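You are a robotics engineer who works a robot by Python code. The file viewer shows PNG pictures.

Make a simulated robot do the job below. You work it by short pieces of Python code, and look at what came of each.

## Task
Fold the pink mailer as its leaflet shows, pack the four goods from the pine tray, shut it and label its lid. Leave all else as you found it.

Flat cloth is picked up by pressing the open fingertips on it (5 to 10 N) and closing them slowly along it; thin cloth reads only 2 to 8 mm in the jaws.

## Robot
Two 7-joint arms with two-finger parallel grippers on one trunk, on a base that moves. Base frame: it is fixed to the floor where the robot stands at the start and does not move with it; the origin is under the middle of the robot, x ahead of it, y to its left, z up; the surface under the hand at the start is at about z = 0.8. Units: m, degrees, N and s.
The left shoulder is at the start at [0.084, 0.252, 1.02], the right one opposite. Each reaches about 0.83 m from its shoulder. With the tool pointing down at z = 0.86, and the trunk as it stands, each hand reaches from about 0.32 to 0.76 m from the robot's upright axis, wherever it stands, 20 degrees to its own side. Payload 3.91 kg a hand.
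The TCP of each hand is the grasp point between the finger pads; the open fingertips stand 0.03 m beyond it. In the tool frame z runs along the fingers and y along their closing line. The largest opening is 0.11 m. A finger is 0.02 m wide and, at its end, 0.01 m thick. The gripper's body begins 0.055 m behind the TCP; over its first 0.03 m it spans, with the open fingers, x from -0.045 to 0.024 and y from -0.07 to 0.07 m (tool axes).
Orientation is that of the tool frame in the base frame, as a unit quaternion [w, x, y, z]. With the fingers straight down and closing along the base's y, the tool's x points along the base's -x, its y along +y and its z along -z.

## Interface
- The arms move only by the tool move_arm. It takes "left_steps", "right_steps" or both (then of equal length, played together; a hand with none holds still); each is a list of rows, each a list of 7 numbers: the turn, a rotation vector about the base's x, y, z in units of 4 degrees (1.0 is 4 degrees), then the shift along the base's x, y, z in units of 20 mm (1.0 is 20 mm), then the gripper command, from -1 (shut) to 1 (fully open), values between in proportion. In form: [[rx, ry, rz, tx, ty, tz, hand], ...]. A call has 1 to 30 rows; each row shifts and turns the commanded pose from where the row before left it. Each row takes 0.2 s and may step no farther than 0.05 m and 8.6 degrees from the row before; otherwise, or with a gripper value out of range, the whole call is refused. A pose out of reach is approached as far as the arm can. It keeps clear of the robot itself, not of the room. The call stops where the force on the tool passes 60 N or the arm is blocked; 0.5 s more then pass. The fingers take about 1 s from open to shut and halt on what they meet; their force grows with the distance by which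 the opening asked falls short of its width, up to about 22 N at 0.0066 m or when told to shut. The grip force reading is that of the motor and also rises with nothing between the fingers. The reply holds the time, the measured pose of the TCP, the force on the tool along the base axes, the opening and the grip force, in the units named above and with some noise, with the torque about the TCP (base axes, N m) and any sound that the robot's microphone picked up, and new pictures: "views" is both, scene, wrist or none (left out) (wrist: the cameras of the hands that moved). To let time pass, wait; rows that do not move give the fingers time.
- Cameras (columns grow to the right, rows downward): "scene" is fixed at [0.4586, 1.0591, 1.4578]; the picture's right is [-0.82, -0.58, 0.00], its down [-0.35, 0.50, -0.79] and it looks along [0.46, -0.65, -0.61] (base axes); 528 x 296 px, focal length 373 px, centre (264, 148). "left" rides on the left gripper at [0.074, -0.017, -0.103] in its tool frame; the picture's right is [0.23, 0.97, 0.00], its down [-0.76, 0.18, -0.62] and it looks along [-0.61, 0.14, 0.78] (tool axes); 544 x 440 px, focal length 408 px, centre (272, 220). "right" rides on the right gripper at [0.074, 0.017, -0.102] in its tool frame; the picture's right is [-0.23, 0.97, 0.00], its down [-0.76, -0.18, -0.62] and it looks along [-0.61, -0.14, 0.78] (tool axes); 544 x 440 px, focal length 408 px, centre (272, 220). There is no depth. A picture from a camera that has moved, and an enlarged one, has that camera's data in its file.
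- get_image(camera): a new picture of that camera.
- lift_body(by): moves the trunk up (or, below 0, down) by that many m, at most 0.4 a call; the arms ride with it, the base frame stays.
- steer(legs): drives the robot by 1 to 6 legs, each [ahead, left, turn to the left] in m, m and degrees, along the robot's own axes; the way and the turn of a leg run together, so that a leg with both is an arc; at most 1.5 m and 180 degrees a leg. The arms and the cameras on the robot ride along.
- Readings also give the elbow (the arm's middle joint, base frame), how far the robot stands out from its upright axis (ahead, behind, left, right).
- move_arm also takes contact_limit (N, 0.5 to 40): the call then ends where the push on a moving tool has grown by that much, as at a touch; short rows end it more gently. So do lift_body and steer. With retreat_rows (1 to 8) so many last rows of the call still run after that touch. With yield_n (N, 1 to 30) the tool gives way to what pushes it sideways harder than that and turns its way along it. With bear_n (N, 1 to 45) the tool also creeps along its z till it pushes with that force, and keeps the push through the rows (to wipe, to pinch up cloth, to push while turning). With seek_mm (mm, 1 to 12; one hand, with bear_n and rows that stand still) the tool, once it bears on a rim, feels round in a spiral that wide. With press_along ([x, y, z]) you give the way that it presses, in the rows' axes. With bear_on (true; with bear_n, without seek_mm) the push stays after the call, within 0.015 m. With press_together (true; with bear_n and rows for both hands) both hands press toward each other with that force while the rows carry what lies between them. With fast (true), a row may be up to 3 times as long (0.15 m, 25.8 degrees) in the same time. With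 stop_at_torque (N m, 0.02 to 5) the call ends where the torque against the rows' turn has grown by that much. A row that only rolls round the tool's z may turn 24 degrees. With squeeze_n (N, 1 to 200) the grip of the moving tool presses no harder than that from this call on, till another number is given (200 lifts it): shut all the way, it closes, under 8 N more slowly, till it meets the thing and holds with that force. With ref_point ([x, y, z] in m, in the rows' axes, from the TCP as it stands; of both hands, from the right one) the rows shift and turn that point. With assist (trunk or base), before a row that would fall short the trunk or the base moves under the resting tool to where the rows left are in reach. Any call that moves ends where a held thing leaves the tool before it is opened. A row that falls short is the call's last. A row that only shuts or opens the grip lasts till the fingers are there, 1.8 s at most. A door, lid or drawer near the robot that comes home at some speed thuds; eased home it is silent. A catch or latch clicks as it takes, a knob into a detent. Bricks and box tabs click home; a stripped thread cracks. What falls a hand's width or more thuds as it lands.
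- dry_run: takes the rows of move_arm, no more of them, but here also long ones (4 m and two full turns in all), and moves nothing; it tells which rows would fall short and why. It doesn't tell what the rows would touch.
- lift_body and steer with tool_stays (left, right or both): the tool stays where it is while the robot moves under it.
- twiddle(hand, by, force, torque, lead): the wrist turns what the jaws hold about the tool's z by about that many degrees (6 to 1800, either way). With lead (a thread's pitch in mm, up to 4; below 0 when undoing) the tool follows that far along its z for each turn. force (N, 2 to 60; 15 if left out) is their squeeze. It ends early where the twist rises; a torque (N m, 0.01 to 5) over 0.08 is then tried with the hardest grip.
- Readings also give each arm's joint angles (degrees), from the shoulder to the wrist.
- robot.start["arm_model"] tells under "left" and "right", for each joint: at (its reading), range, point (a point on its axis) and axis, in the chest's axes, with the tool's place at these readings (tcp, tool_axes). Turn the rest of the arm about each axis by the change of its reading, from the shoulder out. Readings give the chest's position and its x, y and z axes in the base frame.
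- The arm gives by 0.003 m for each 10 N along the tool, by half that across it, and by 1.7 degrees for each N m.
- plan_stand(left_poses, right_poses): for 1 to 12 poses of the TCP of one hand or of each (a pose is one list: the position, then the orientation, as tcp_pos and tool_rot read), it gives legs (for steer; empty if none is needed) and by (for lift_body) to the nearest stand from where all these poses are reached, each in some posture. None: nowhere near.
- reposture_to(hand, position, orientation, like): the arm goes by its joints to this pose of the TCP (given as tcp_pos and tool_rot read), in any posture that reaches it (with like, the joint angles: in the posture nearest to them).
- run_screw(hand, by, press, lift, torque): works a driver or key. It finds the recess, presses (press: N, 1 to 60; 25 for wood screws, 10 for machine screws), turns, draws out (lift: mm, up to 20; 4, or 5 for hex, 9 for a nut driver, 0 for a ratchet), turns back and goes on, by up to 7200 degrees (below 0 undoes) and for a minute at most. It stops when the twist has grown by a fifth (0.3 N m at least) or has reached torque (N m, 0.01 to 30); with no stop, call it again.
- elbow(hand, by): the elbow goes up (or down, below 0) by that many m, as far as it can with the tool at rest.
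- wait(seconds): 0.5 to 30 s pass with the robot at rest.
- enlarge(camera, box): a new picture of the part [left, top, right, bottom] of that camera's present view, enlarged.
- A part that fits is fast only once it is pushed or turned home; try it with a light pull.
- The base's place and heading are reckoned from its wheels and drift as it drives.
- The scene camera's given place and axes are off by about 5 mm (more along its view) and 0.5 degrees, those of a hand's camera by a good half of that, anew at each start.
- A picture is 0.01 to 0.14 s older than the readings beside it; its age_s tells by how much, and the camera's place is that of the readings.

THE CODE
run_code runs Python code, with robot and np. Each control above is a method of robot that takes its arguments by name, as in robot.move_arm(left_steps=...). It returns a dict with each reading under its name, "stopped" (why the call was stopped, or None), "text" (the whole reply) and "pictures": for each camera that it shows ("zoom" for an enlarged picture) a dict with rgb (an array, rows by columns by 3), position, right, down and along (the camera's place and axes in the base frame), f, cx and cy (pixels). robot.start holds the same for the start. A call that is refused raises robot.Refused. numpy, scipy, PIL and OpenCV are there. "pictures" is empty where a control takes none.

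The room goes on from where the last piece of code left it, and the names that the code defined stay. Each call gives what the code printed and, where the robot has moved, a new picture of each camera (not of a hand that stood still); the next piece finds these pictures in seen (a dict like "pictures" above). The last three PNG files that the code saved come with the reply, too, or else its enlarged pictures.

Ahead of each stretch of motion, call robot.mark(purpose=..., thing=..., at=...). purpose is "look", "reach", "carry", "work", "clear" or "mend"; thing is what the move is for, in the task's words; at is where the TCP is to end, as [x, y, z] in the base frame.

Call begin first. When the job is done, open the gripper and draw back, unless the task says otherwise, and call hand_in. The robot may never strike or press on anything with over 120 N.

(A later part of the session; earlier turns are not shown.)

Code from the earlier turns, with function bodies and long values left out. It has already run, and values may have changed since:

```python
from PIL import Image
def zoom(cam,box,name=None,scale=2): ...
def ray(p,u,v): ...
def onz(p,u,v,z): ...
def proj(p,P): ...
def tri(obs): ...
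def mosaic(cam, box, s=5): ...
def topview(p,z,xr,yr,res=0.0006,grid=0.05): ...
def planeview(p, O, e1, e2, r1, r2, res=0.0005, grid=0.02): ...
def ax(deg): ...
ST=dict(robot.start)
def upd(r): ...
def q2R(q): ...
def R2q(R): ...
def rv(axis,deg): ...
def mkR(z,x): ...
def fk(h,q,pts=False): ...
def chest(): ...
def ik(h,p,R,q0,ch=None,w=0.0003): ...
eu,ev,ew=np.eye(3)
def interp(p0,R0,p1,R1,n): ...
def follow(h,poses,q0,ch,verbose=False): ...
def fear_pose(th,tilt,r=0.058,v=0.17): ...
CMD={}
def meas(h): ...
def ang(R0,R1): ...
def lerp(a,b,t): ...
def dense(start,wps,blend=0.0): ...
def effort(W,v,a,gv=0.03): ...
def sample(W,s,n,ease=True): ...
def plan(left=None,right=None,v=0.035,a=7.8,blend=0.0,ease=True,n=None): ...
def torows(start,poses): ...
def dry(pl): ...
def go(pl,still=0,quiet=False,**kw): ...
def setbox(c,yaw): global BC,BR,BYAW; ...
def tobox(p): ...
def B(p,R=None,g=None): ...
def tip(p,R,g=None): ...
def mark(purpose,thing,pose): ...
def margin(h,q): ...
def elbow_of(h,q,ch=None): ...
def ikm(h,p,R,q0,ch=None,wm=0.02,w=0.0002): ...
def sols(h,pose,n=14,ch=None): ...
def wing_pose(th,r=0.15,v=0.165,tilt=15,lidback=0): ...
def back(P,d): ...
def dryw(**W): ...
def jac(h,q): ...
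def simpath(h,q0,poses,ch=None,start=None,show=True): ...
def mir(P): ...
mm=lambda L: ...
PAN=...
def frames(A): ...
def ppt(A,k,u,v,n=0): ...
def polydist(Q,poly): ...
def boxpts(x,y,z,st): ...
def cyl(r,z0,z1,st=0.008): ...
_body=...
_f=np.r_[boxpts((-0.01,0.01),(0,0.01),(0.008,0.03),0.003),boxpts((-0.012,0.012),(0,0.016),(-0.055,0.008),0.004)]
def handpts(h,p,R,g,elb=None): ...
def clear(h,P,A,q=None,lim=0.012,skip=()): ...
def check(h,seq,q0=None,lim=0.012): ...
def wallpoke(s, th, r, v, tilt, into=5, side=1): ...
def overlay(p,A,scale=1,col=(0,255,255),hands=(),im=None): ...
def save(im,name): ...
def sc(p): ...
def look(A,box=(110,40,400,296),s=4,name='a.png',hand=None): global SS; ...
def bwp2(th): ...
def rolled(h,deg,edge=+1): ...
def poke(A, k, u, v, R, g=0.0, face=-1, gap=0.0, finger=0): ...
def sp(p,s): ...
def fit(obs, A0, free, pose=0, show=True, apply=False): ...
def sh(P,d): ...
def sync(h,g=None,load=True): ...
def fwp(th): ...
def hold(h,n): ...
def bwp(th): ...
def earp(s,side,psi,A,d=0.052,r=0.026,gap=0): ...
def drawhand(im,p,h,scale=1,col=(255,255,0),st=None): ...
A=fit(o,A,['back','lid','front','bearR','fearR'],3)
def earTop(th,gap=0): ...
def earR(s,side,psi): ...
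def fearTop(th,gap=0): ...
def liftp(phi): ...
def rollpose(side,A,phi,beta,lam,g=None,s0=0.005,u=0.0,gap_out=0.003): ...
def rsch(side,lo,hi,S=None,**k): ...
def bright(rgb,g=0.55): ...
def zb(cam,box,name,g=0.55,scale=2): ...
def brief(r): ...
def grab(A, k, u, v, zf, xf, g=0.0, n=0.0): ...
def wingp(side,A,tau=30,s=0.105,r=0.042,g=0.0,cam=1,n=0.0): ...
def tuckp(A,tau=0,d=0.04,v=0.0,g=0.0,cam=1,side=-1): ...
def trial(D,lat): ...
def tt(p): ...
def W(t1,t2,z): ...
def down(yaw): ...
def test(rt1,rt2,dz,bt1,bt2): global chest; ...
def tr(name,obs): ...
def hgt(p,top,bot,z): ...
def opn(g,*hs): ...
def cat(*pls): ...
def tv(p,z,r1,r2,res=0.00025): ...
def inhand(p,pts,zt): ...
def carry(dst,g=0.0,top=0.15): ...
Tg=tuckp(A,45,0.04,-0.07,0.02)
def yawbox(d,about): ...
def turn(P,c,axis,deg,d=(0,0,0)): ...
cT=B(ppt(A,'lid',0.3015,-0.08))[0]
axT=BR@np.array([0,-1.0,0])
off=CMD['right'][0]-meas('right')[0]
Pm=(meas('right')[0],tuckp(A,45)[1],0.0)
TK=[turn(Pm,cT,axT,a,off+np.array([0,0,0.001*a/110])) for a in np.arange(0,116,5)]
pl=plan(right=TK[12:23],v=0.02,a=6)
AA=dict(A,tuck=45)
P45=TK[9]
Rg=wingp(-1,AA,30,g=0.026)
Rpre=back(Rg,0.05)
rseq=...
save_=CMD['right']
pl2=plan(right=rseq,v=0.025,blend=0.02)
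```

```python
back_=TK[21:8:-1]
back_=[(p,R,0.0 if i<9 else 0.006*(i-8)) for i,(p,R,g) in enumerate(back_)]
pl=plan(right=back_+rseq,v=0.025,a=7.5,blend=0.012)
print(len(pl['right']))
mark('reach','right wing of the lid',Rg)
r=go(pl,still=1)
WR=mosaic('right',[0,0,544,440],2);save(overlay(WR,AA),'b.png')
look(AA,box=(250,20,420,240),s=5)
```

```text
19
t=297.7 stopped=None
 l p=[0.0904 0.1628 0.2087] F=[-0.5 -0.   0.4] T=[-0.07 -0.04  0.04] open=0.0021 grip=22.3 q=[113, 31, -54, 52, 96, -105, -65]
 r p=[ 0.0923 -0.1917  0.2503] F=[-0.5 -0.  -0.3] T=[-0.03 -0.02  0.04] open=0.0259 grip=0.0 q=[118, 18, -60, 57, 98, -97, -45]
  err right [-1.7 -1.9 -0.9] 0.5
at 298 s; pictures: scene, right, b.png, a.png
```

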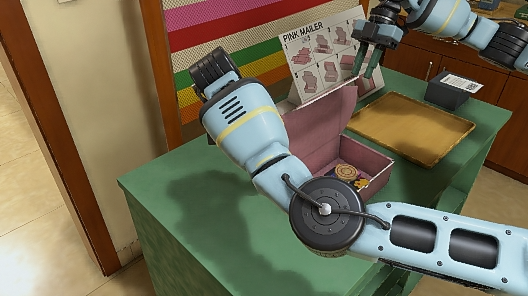

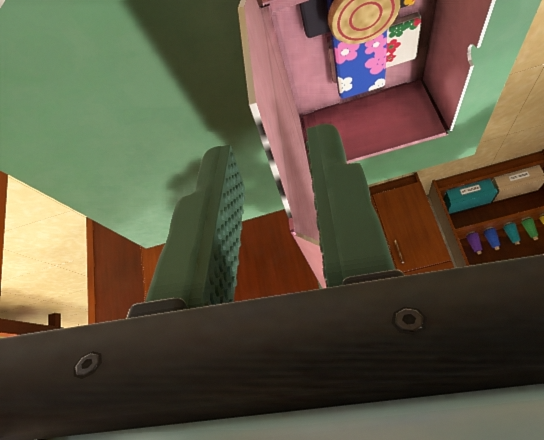

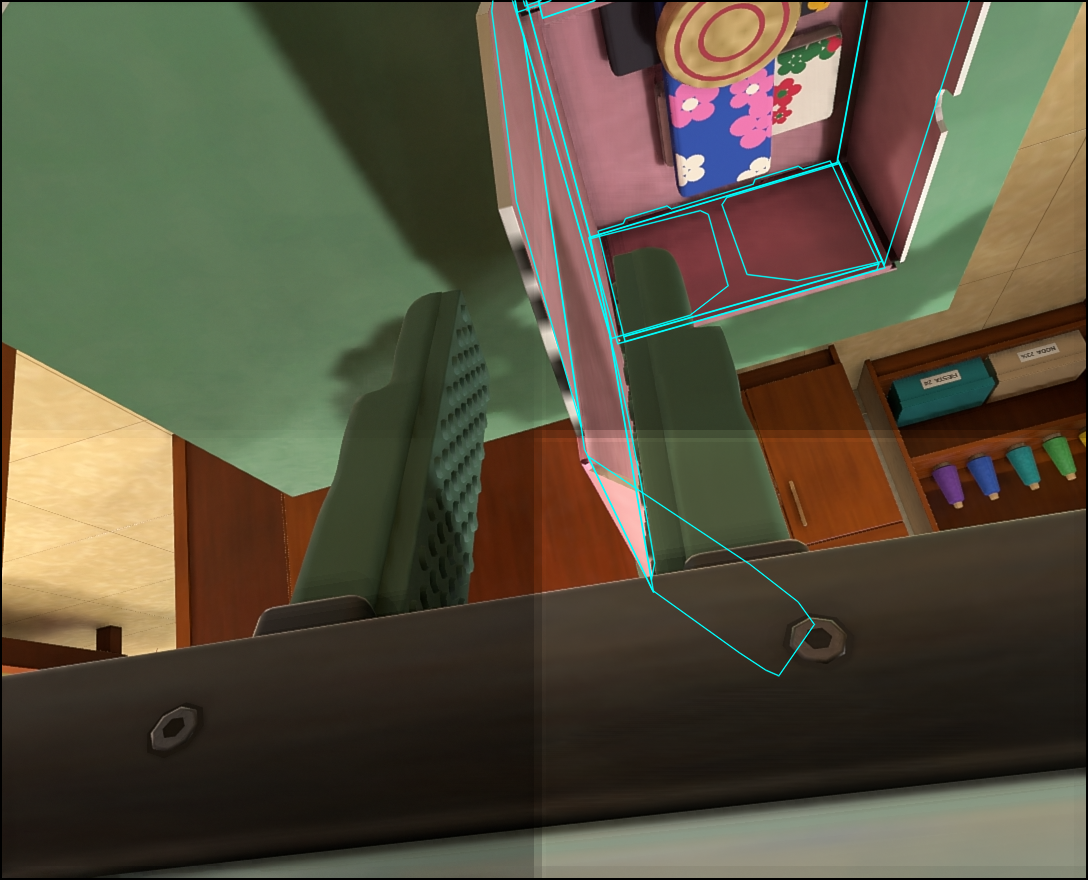

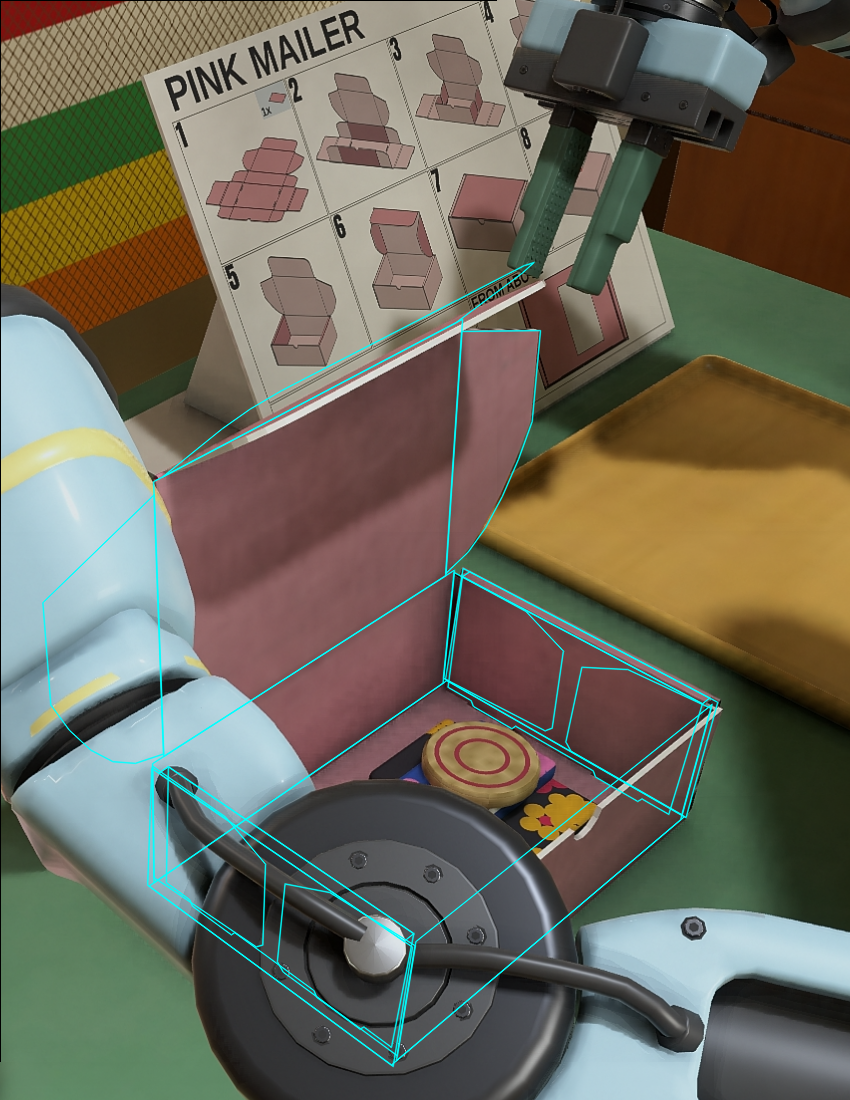

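```python
A.update(tuck=56,wingR=0.0)
for side,h in((1,'left'),(-1,'right')):
    seq=[]
    for ph,l in((0,-1.8),(30,-1.8),(60,-1.8),(80,-1.8),(90,-1.8),(96,-1.8),(96,15),(96,30),(96,45),(96,55)):
        AA=dict(A,wingL=ph,wingR=ph,lid=l);seq.append((wingp(side,AA,30,g=0.003),AA))
    check(h,seq,lim=0.015);globals()['ws'+h[0]]=[s[0] for s in seq]
dryw(left=wsl,right=wsr)
print(_body.min(0),_body.max(0),_f.min(0),_f.max(0))
```

```text
[0.091 0.164 0.208] [113, 31, -55, 52, 96, -105, -66]  f+/wingL -0, f-/wingL -0
[0.063 0.157 0.21 ] [107, 42, -53, 81, 91, -92, -24]  f+/wingL -0, f-/wingL -0
[0.042 0.136 0.212] [107, 45, -56, 98, 78, -90, 17]  f+/wingL -0, f-/wingL -0
[0.036 0.117 0.213] [109, 42, -59, 103, 69, -96, 42]  f+/wingL 0, f-/wingL -0, body/tuck 9
[0.035 0.108 0.213] [110, 39, -61, 103, 65, -100, 54]  f+/wingL -0, f-/wingL -0, body/tuck 4
[0.035 0.102 0.213] [111, 36, -62, 103, 63, -103, 61]  f+/wingL -0, f-/tuck 12, f-/wingL -0, body/tuck 1
[-0.002  0.102  0.194] [104, 45, -64, 123, 47, -96, 72]  f+/wingL -0, f-/tuck 12, f-/wingL -0, body/tuck 1
[-0.029  0.102  0.168] [97, 50, -70, 136, 25, -92, 80]  f+/wingL -0, f-/tuck 12, f-/wingL -0, body/tuck 1
[-0.049  0.102  0.137] [88, 52, -79, 140, -5, -89, 88]  f+/wingL -0, f-/tuck 12, f-/wingL -0, body/tuck 1
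[-0.058  0.102  0.113] [81, 52, -84, 138, -26, -86, 94]  f+/wingL -0, f-/tuck 12, f-/wingL -0, body/tuck 1
[ 0.091 -0.164  0.208] [114, 17, -62, 59, 96, -93, -45]  f+/wingR -0, f-/wingR -0
[ 0.063 -0.157  0.21 ] [113, 24, -65, 83, 86, -84, -1]  f+/wingR -0, f-/wingR -0
[ 0.042 -0.136  0.212] [116, 22, -70, 93, 72, -88, 40]  f+/wingR 0, f-/wingR -0
[ 0.036 -0.117  0.213] [119, 16, -73, 92, 66, -95, 63]  f+/wingR -0, f-/wingR -0, body/tuck 9
[ 0.035 -0.107  0.213] [120, 12, -74, 89, 64, -99, 73]  f+/wingR -0, f-/wingR -0, body/tuck 4
[ 0.035 -0.102  0.213] [120, 9, -75, 86, 63, -102, 78]  f+/tuck 12, f+/wingR -0, f-/wingR -0, body/tuck 1
[-0.002 -0.102  0.194] [118, 13, -82, 106, 48, -102, 93]  f+/tuck 12, f+/wingR -0, f-/wingR -0, body/tuck 1
[-0.029 -0.102  0.168] [117, 13, -91, 117, 31, -105, 104]  f+/tuck 12, f+/wingR -0, f-/wingR -0, body/tuck 1
[-0.049 -0.102  0.137] [114, 10, -104, 120, 12, -111, 113]  f+/tuck 12, f+/wingR -0, f-/wingR -0, body/tuck 1
[-0.058 -0.102  0.113] [126, 0, -124, 118, 15, -113, 136]  f+/tuck 12, f+/wingR -0, f-/wingR -0, body/tuck 1
every row is in reach
[-0.045 -0.07  -0.11 ] [ 0.024  0.07  -0.055] [-0.012  0.    -0.055] [0.012 0.016 0.03 ]
at 298 s; pictures: scene
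```

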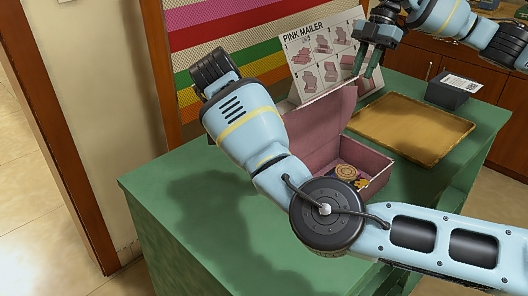

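```python
sync('right')
Rg=wingp(-1,A,30,g=0.012)
pl=cat(plan(right=[Rg],v=0.018),{'right':[(Rg[0],Rg[1],0.0)]})
r=go(pl,still=1)
for h,s in(('left',1),('right',-1)): print(h,np.round(tobox(meas(h)[0])-tobox(wingp(s,A,30)[0]),4),ang(meas(h)[1],wingp(s,A,30)[1]))
esl=BR@frames(A)['lid'][0][:,0]
WS={}
for h,s in(('left',1),('right',-1)):
    c=B(ppt(A,'lid',0.265,s*0.1075))[0]
    # the crease lies in the plane of the pads
    p,R=meas(h);c=c+R[:,1]*((p-c)@R[:,1])
    off=CMD[h][0]-p
    WS[h]=(c,off,(p,wingp(s,A,30)[1],0.0),s)
def wturn(h,a,dv=0.0):
    c,off,P,s=WS[h];return turn(P,c,s*esl,a,off+BR@np.array([0,s*dv,0]))
print([np.round(tobox(wturn(h,90)[0]),3) for h in WS])
if ST['right_opening']>0.001 and not r['stopped']:
    pl=plan(left=[wturn('left',a) for a in range(5,50,5)],right=[wturn('right',a) for a in range(5,50,5)],v=0.02,a=6)
    mark('work','both wings of the lid',wturn('right',95))
    r=go(pl,still=2)
look(dict(A,wingL=45,wingR=45),box=(250,20,420,240),s=5)
```

```text
t=299.4 stopped=None
 l p=[0.0904 0.1628 0.2087] F=[-0.6  0.5  0.2] T=[-0.09 -0.07 -0.04] open=0.0021 grip=21.4 q=[113, 31, -54, 52, 96, -105, -65]
 r p=[ 0.0916 -0.1606  0.2077] F=[ 0.3 -0.9  0.1] T=[-0.03 -0.05 -0.07] open=0.0018 grip=22.0 q=[114, 16, -61, 58, 96, -92, -45]
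  err right [ 1.   3.8 -0.2] 0.3
left [-0.0011 -0.0017  0.0008] 0.6945176433612275
right [ 0.0002  0.0039 -0.0002] 0.3273436627689868
[array([0.036, 0.109, 0.213]), array([ 0.039, -0.111,  0.212])]
t=301.7 stopped=None
 l p=[0.0517 0.1474 0.2117] F=[0.2 0.9 1. ] T=[-0.08 -0.16 -0.07] open=0.0021 grip=21.5 q=[106, 45, -54, 91, 86, -89, -4]
 r p=[ 0.0545 -0.1452  0.2102] F=[-0.4  0.7  1. ] T=[-0.01  0.01  0.13] open=0.0018 grip=21.9 q=[114, 24, -67, 89, 78, -84, 19]
  err left [ 0.2 -0.7  0.5] 0.9
  err right [ 1.2  3.5 -0.9] 0.2
at 302 s; pictures: scene, right, left, a.png
```

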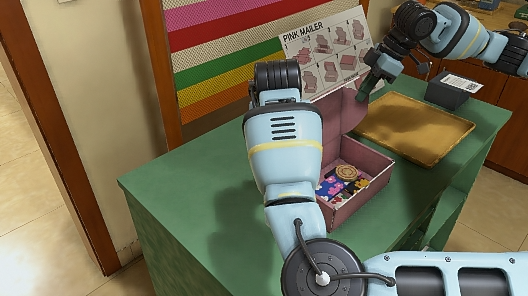

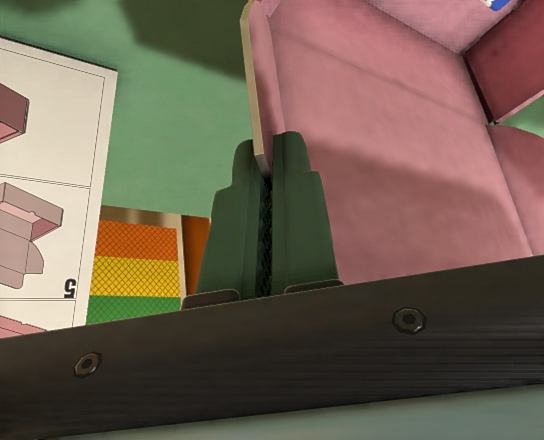

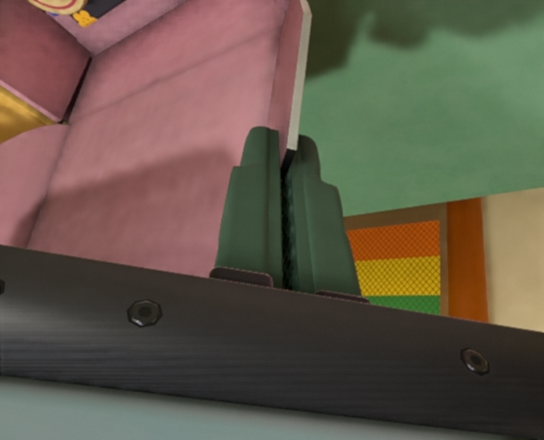

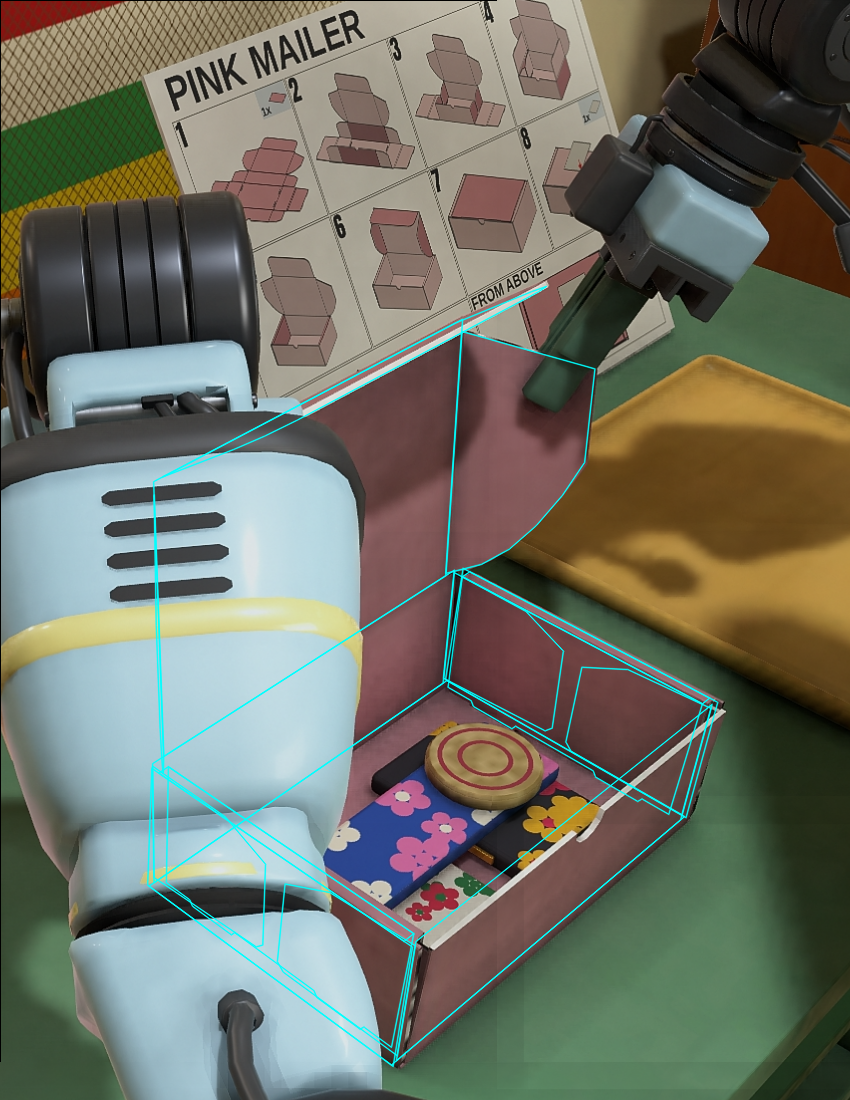

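```python
aa=list(range(50,96,5))+[96]
pl=plan(left=[wturn('left',a) for a in aa],right=[wturn('right',a) for a in aa],v=0.02,a=6)
r=go(pl,still=2)
A.update(wingL=96,wingR=96)
WR=mosaic('right',[0,0,544,440],2);save(overlay(WR,A),'b.png')
WL=mosaic('left',[0,0,544,440],2);save(overlay(WL,A),'c.png')
look(A,box=(250,20,420,240),s=5)
```

```text
t=304.2 stopped=None
 l p=[0.0352 0.1006 0.2141] F=[ 2.1 -0.7  2. ] T=[-0.07 -0.17 -0.13] open=0.0021 grip=21.7 q=[111, 37, -62, 103, 63, -102, 60]
 r p=[ 0.0383 -0.1038  0.2129] F=[-1.9  0.2  0.6] T=[ 0.32 -0.12  0.53] open=0.0021 grip=22.2 q=[119, 10, -74, 86, 63, -101, 77]
  err left [-1.2 -2.2  1.6] 0.7
  err right [-0.3  2.   0.6] 0.6
at 304 s; pictures: scene, right, left, b.png, c.png, a.png
```

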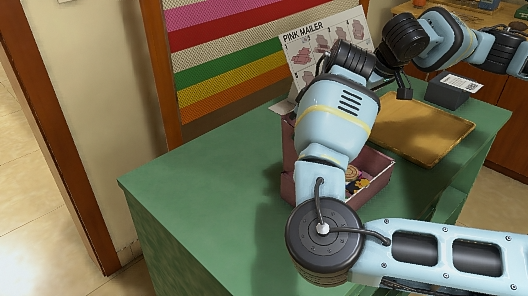

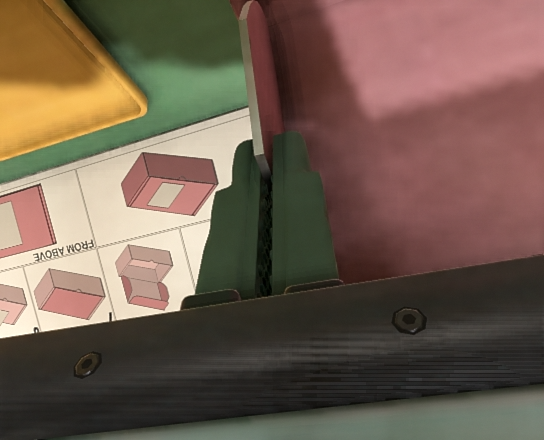

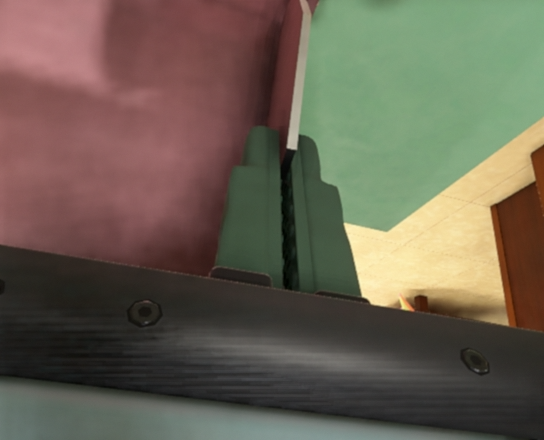

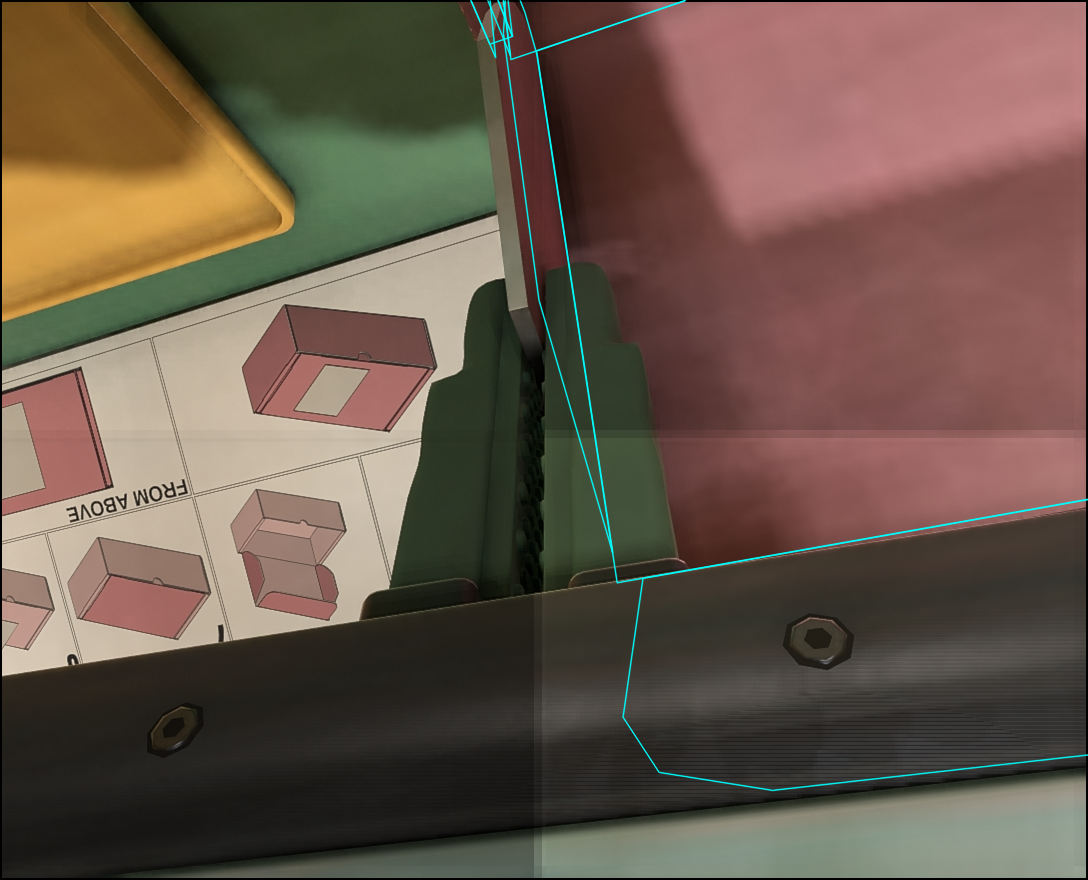

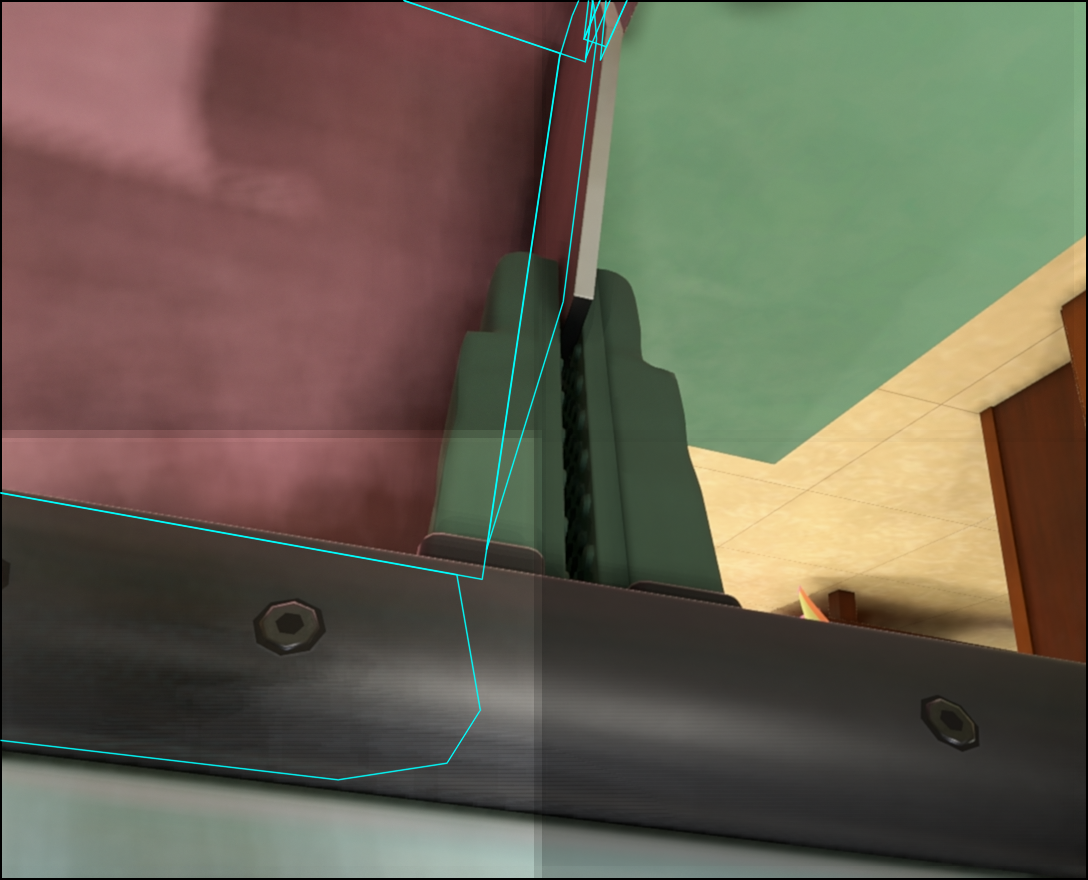

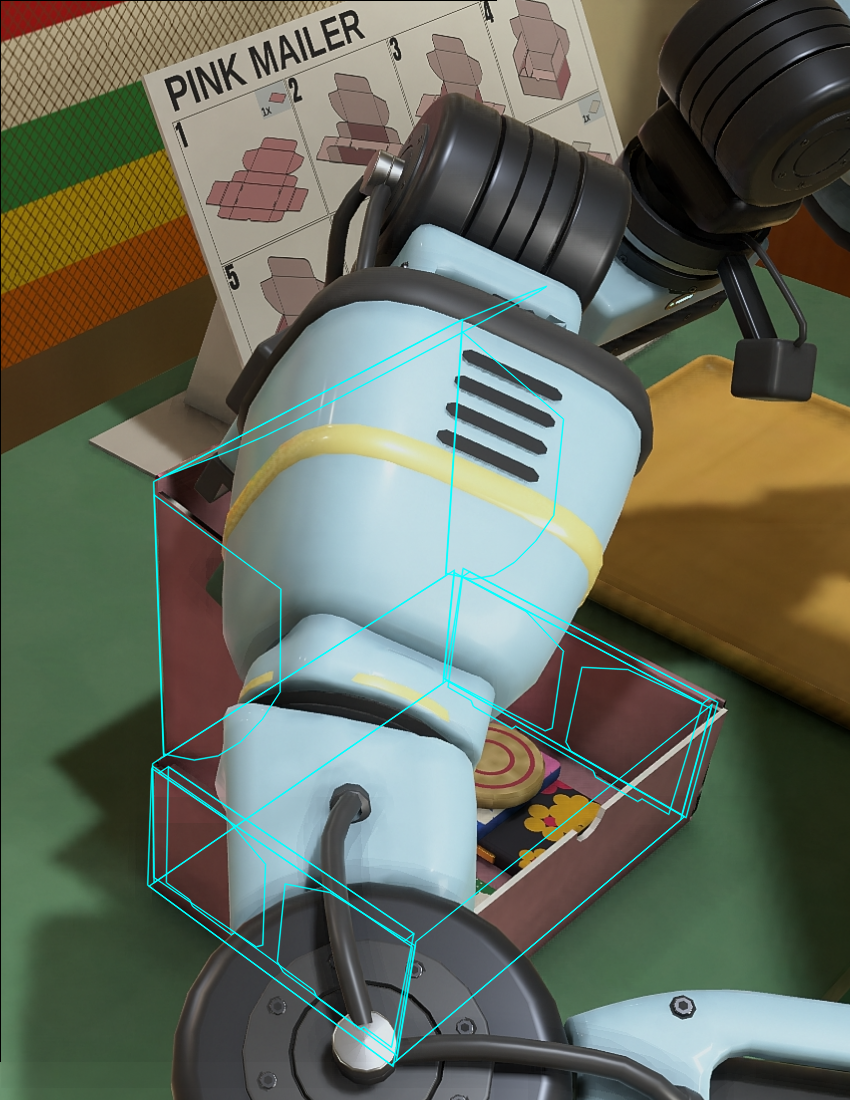

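```python
setbox(BC+BR@np.array([-0.005,0,0]),BYAW);A.update(lid=-3.7)
cH=B((0.0795,0,0.0774))[0];axH=BR@np.array([0,-1.0,0])
PH={h:CMD[h] for h in CMD}
def hturn(h,a,dz=0.0): return turn(PH[h],cH,axH,a,(0,0,dz))
aa=list(range(4,33,4))
pl=plan(left=[hturn('left',a,0.001*a/32) for a in aa],right=[hturn('right',a,0.001*a/32) for a in aa],v=0.014,a=5)
dryw(left=[hturn('left',a) for a in range(7,58,7)],right=[hturn('right',a) for a in range(7,58,7)])
mark('work','lid of the mailer',hturn('right',56))
r=go(pl,still=2)
AA=dict(A,lid=28.3)
WR=mosaic('right',[0,0,544,440],2);save(overlay(WR,AA),'b.png')
WL=mosaic('left',[0,0,544,440],2);save(overlay(WL,AA),'c.png')
look(AA,box=(250,20,420,240),s=5)
```

```text
every row is in reach
t=306.3 stopped=None
 l p=[-0.0245  0.1012  0.174 ] F=[ 2.1 -2.2  1.8] T=[ 0.04  0.03 -0.23] open=0.0022 grip=21.9 q=[97, 50, -70, 136, 24, -91, 80]
 r p=[-0.0231 -0.1032  0.1746] F=[-1.4  2.5 -0.6] T=[ 0.   -0.01  0.54] open=0.0021 grip=21.8 q=[116, 13, -91, 117, 30, -105, 103]
  err left [-0.1 -1.8  1.5] 0.7
  err right [-0.5  2.7  0.6] 0.6
at 306 s; pictures: scene, right, left, b.png, c.png, a.png
```

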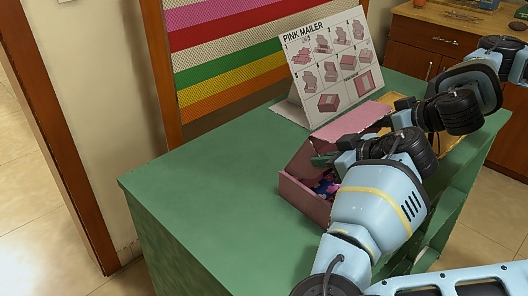

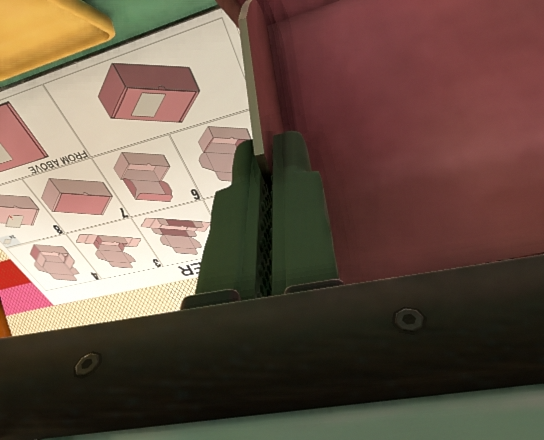

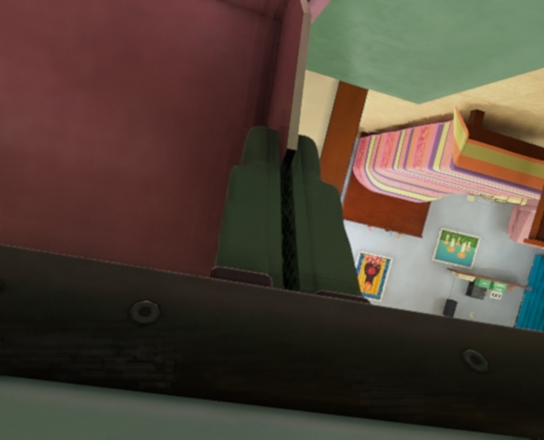

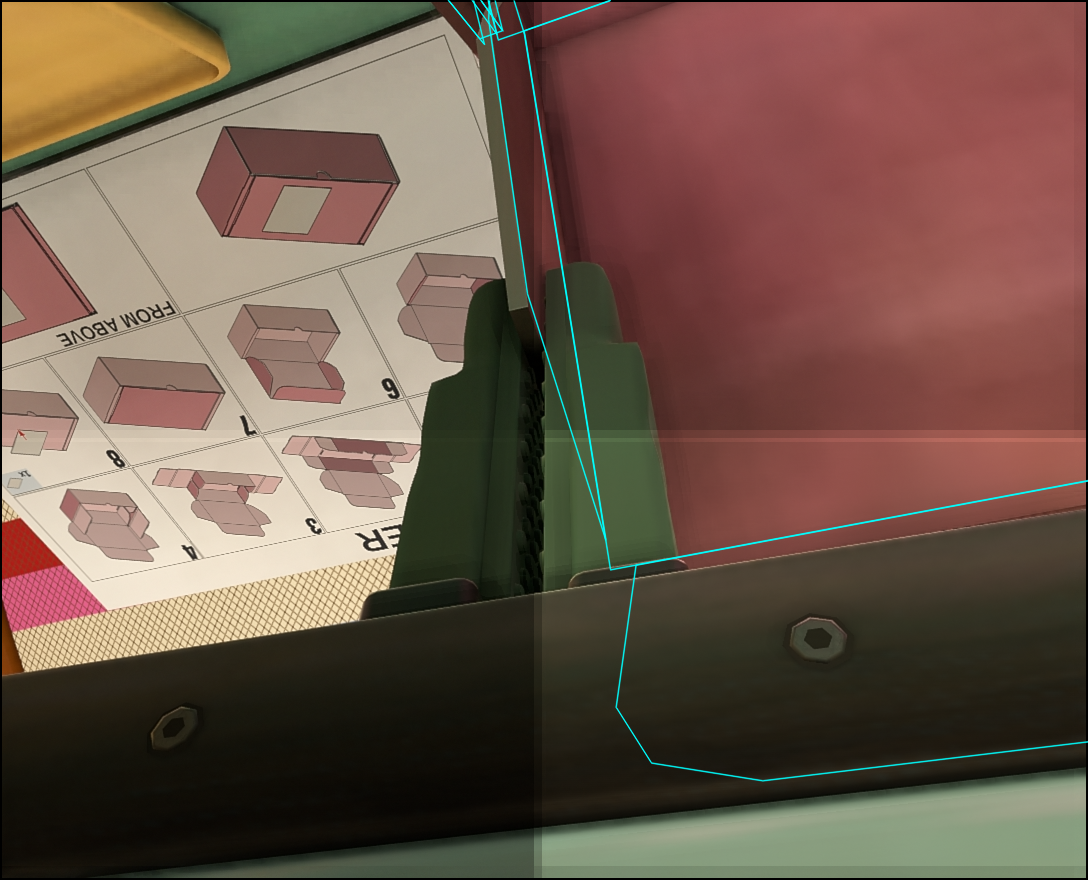

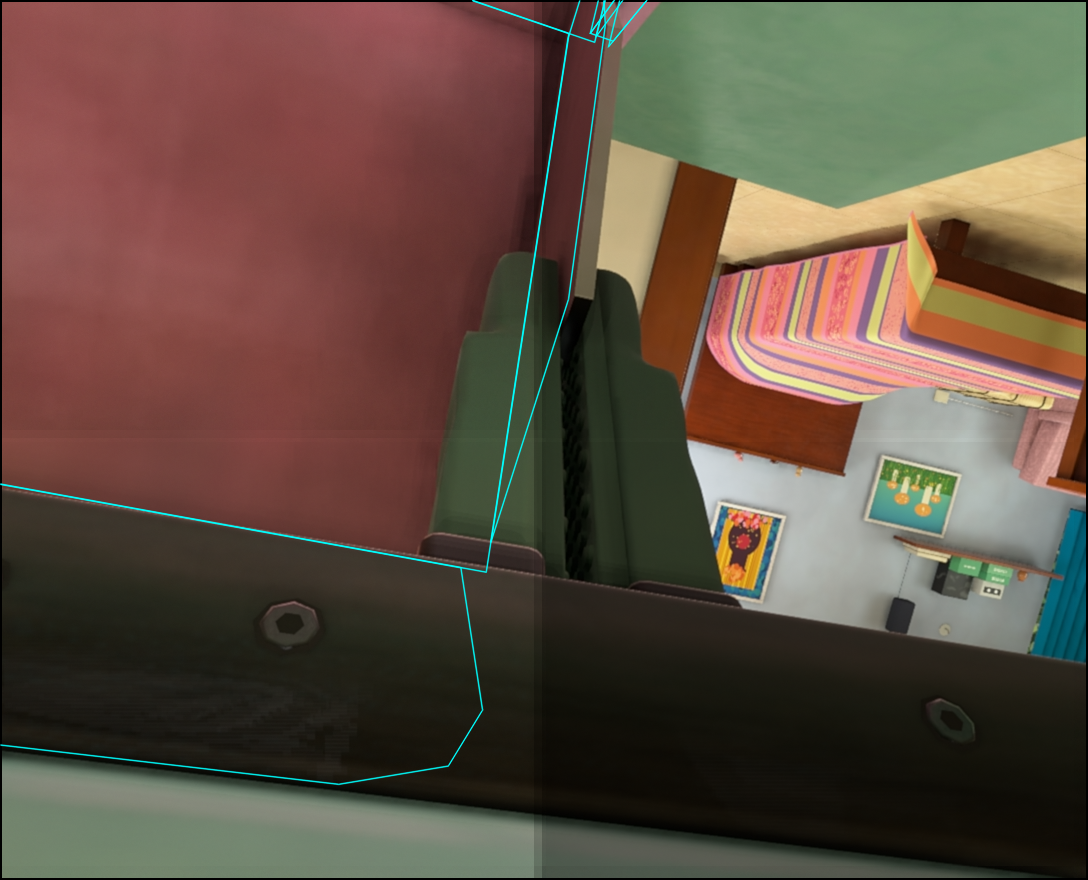

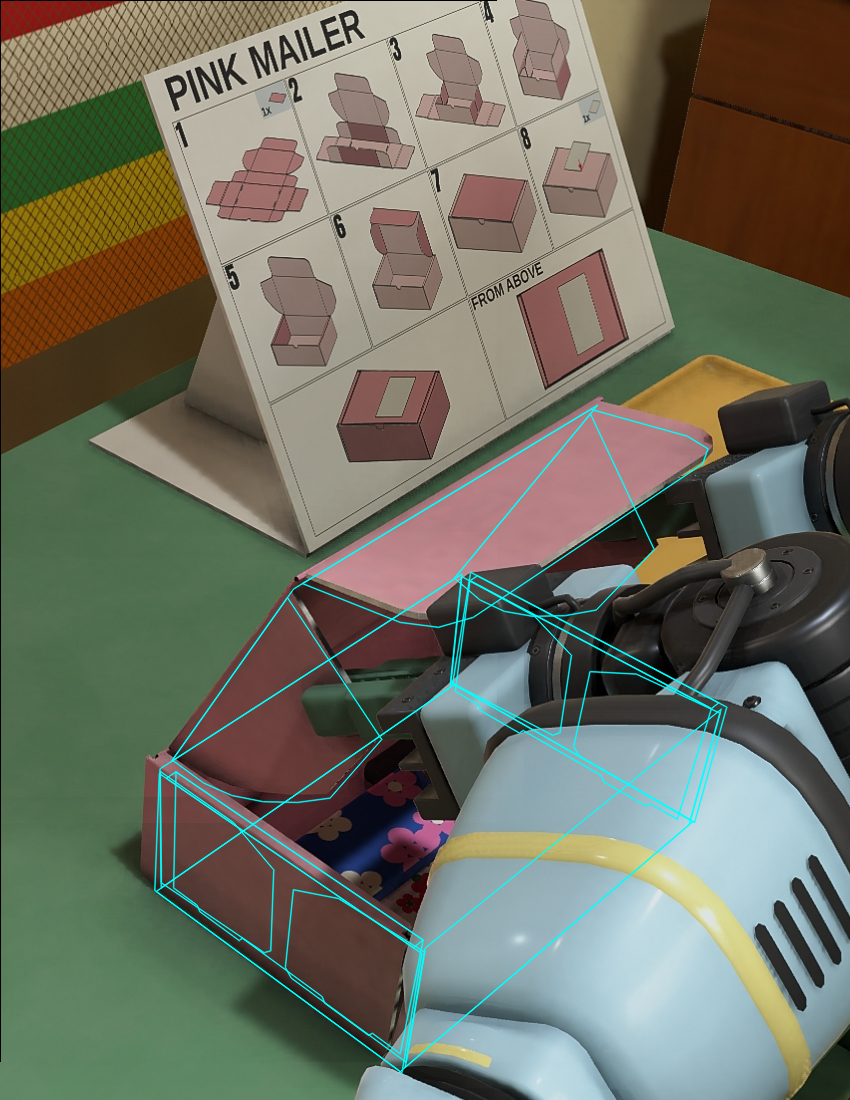

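```python
z=zb('scene',[270,150,345,240],'a.png',g=0.7)
print(PAN['sideL'][3],PAN['spineL'][3],PAN['base'][3])
z=sc(z);save(overlay(z,AA,im=np.array(Image.open('a.png'))),'b.png')
obs=[(SS,'sideL',76.5,195.5,146,757,-1.5),(SS,'sideL',76.5,118.5,142,875,-1.5),(SS,'lid',301.5,107.5,296,578,-1.5),(SS,'lid',301.5,-107.5,600,399,-1.5)]
A2=fit(obs,AA,['lid'],pose=4)
```

```text
[(-0.0775, 0.1185), (0.0775, 0.1185), (0.0775, 0.1955), (-0.0775, 0.1955)] [(-0.073, 0.1955), (0.073, 0.1955), (0.073, 0.202), (-0.073, 0.202)] [(-0.0765, -0.1185), (0.0765, -0.1185), (0.0765, 0.1185), (-0.0765, 0.1185)]
{'back': 87.0, 'front': 90.0, 'fearR': 90.0, 'fearL': 90.0, 'sideL': 90.0, 'lid': 32.2, 'bearL': 90.0, 'bearR': 90.0, 'wingL': 96.0, 'wingR': 96.0, 'sideR': 90.0, 'spineR': 90.0, 'innerR': 90.0, 'spineL': 90.0, 'innerL': 90.0, 'tuck': 56.0} pose(u,v,yaw,w) [ 5.7  2.5  0.  10.3] res [ 1. -1.  1. -0. -2.  3.  0. -2.]
at 306 s; pictures: a.png, b.png
```

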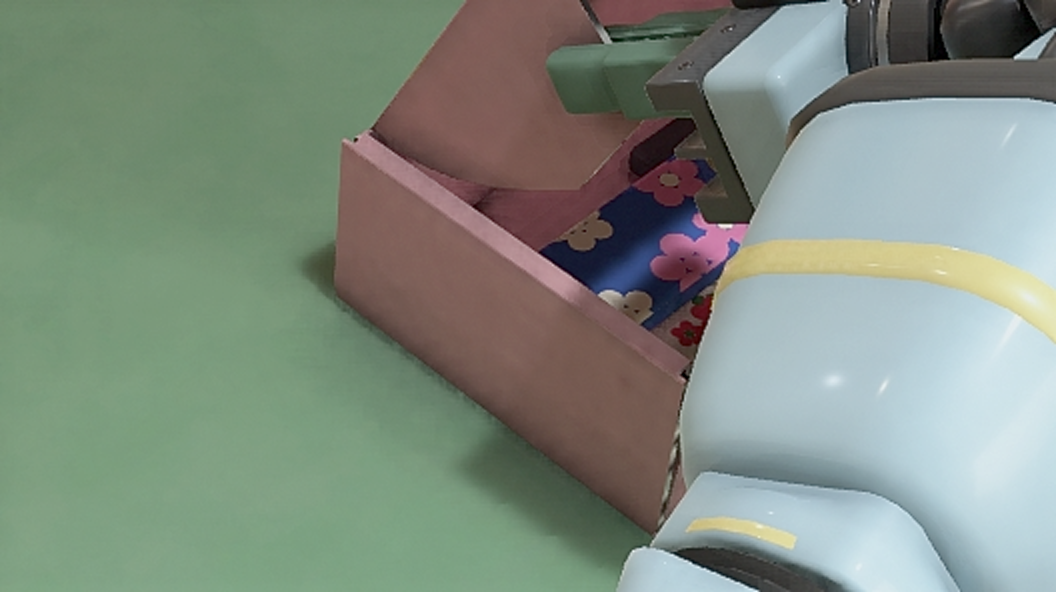

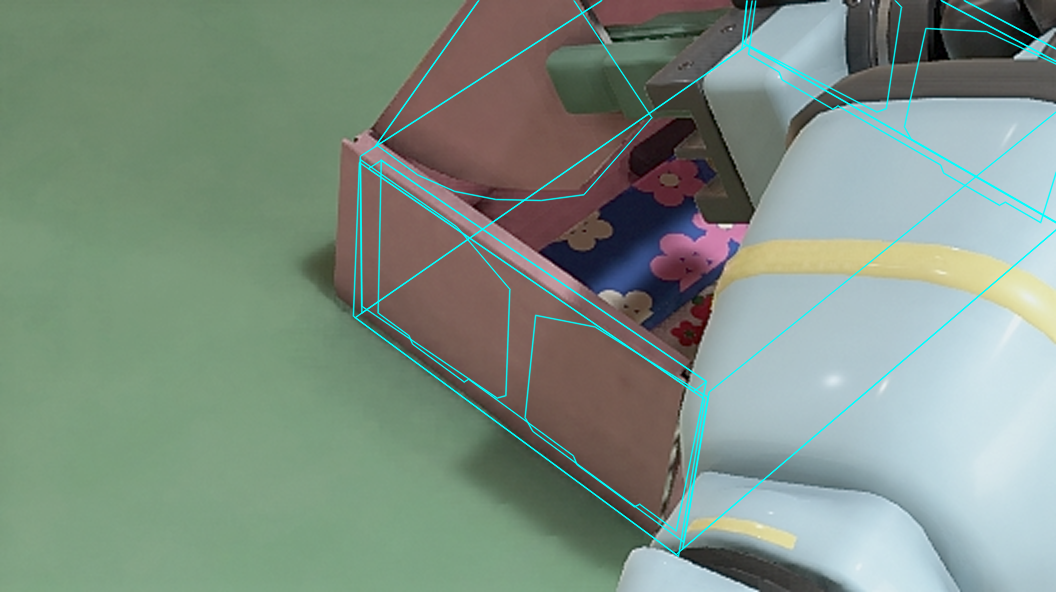

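```python
obs=[(z,'sideL',77.5,195.5,343,141,-1.5),(z,'sideL',77.5,118.5,337,297,-1.5),(z,'sideL',-77.5,195.5,685,380,-1.5),(z,'sideL',-77.5,118.5,657,535,-1.5),(z,'wingL',219,174.5,581,189,-1.5),(SS,'lid',301.5,107.5,296,578,-1.5),(SS,'lid',301.5,-107.5,600,399,-1.5)]
A2=fit(obs,AA,['lid'],pose=4)
A2=fit(obs,AA,['lid','back'],pose=3)
for h,s in(('left',1),('right',-1)): print(h,np.round(tobox(meas(h)[0]),4),np.round(tobox(wingp(s,AA,30)[0]),4),np.round(BR.T@meas(h)[1][:,2],3))
```

```text
{'back': 87.0, 'front': 90.0, 'fearR': 90.0, 'fearL': 90.0, 'sideL': 90.0, 'lid': 31.5, 'bearL': 90.0, 'bearR': 90.0, 'wingL': 96.0, 'wingR': 96.0, 'sideR': 90.0, 'spineR': 90.0, 'innerR': 90.0, 'spineL': 90.0, 'innerL': 90.0, 'tuck': 56.0} pose(u,v,yaw,w) [ 4.6  1.4 -0.4  8.1] res [  1.   0.   2.  -1.   2.  -2.   5.   2. -10.  -2.  -2.   3.   2.  -0.]
{'back': 92.7, 'front': 90.0, 'fearR': 90.0, 'fearL': 90.0, 'sideL': 90.0, 'lid': 22.9, 'bearL': 90.0, 'bearR': 90.0, 'wingL': 96.0, 'wingR': 96.0, 'sideR': 90.0, 'spineR': 90.0, 'innerR': 90.0, 'spineL': 90.0, 'innerL': 90.0, 'tuck': 56.0} pose(u,v,yaw,w) [ 9.9 -4.2 -0.4] res [ 1.  3.  2. -0. -3. -2.  1. -1.  1. -1. -2.  2. -1.  1.]
left [-0.0245  0.1012  0.174 ] [-0.0267  0.1015  0.1716] [ 0.84   0.043 -0.54 ]
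right [-0.0231 -0.1032  0.1746] [-0.0267 -0.1015  0.1716] [ 0.84  -0.044 -0.541]
at 306 s; pictures: none, as the robot has not moved
```

```python
cH=B((0.082,0,0.080))[0];PH={h:CMD[h] for h in CMD}
aa=list(range(4,25,4))
pl=plan(left=[hturn('left',a,-0.0025*a/24) for a in aa],right=[hturn('right',a,-0.0025*a/24) for a in aa],v=0.014,a=5)
dry(pl)
r=go(pl,still=3)
setbox(BC+BR@np.array([0.008,-0.002,0]),BYAW-0.3);A.update(back=91.5,lid=49)
z=sc(zb('scene',[270,150,345,240],'b.png',g=0.7));save(overlay(z,A,im=np.array(Image.open('b.png'))),'b.png')
WR=mosaic('right',[0,0,544,440],2);save(overlay(WR,A),'c.png')
look(A,box=(250,60,440,260),s=5)
```

```text
dry 7 rows (every 1): every row is in reach
t=308.4 stopped=None
 l p=[-0.0556  0.1012  0.1192] F=[ 1.1 -1.9  1.5] T=[ 0.21  0.09 -0.12] open=0.0022 grip=22.6 q=[82, 53, -84, 139, -25, -86, 93]
 r p=[-0.053  -0.1038  0.1189] F=[-1.3  2.5 -1.3] T=[-0.21  0.09  0.37] open=0.0025 grip=21.9 q=[117, 6, -115, 119, 5, -115, 122]
  err left [-2.8 -1.2  0.6] 0.7
  err right [-1.3  2.2 -2.1] 0.4
at 308 s; pictures: scene, right, left, b.png, c.png, a.png
```

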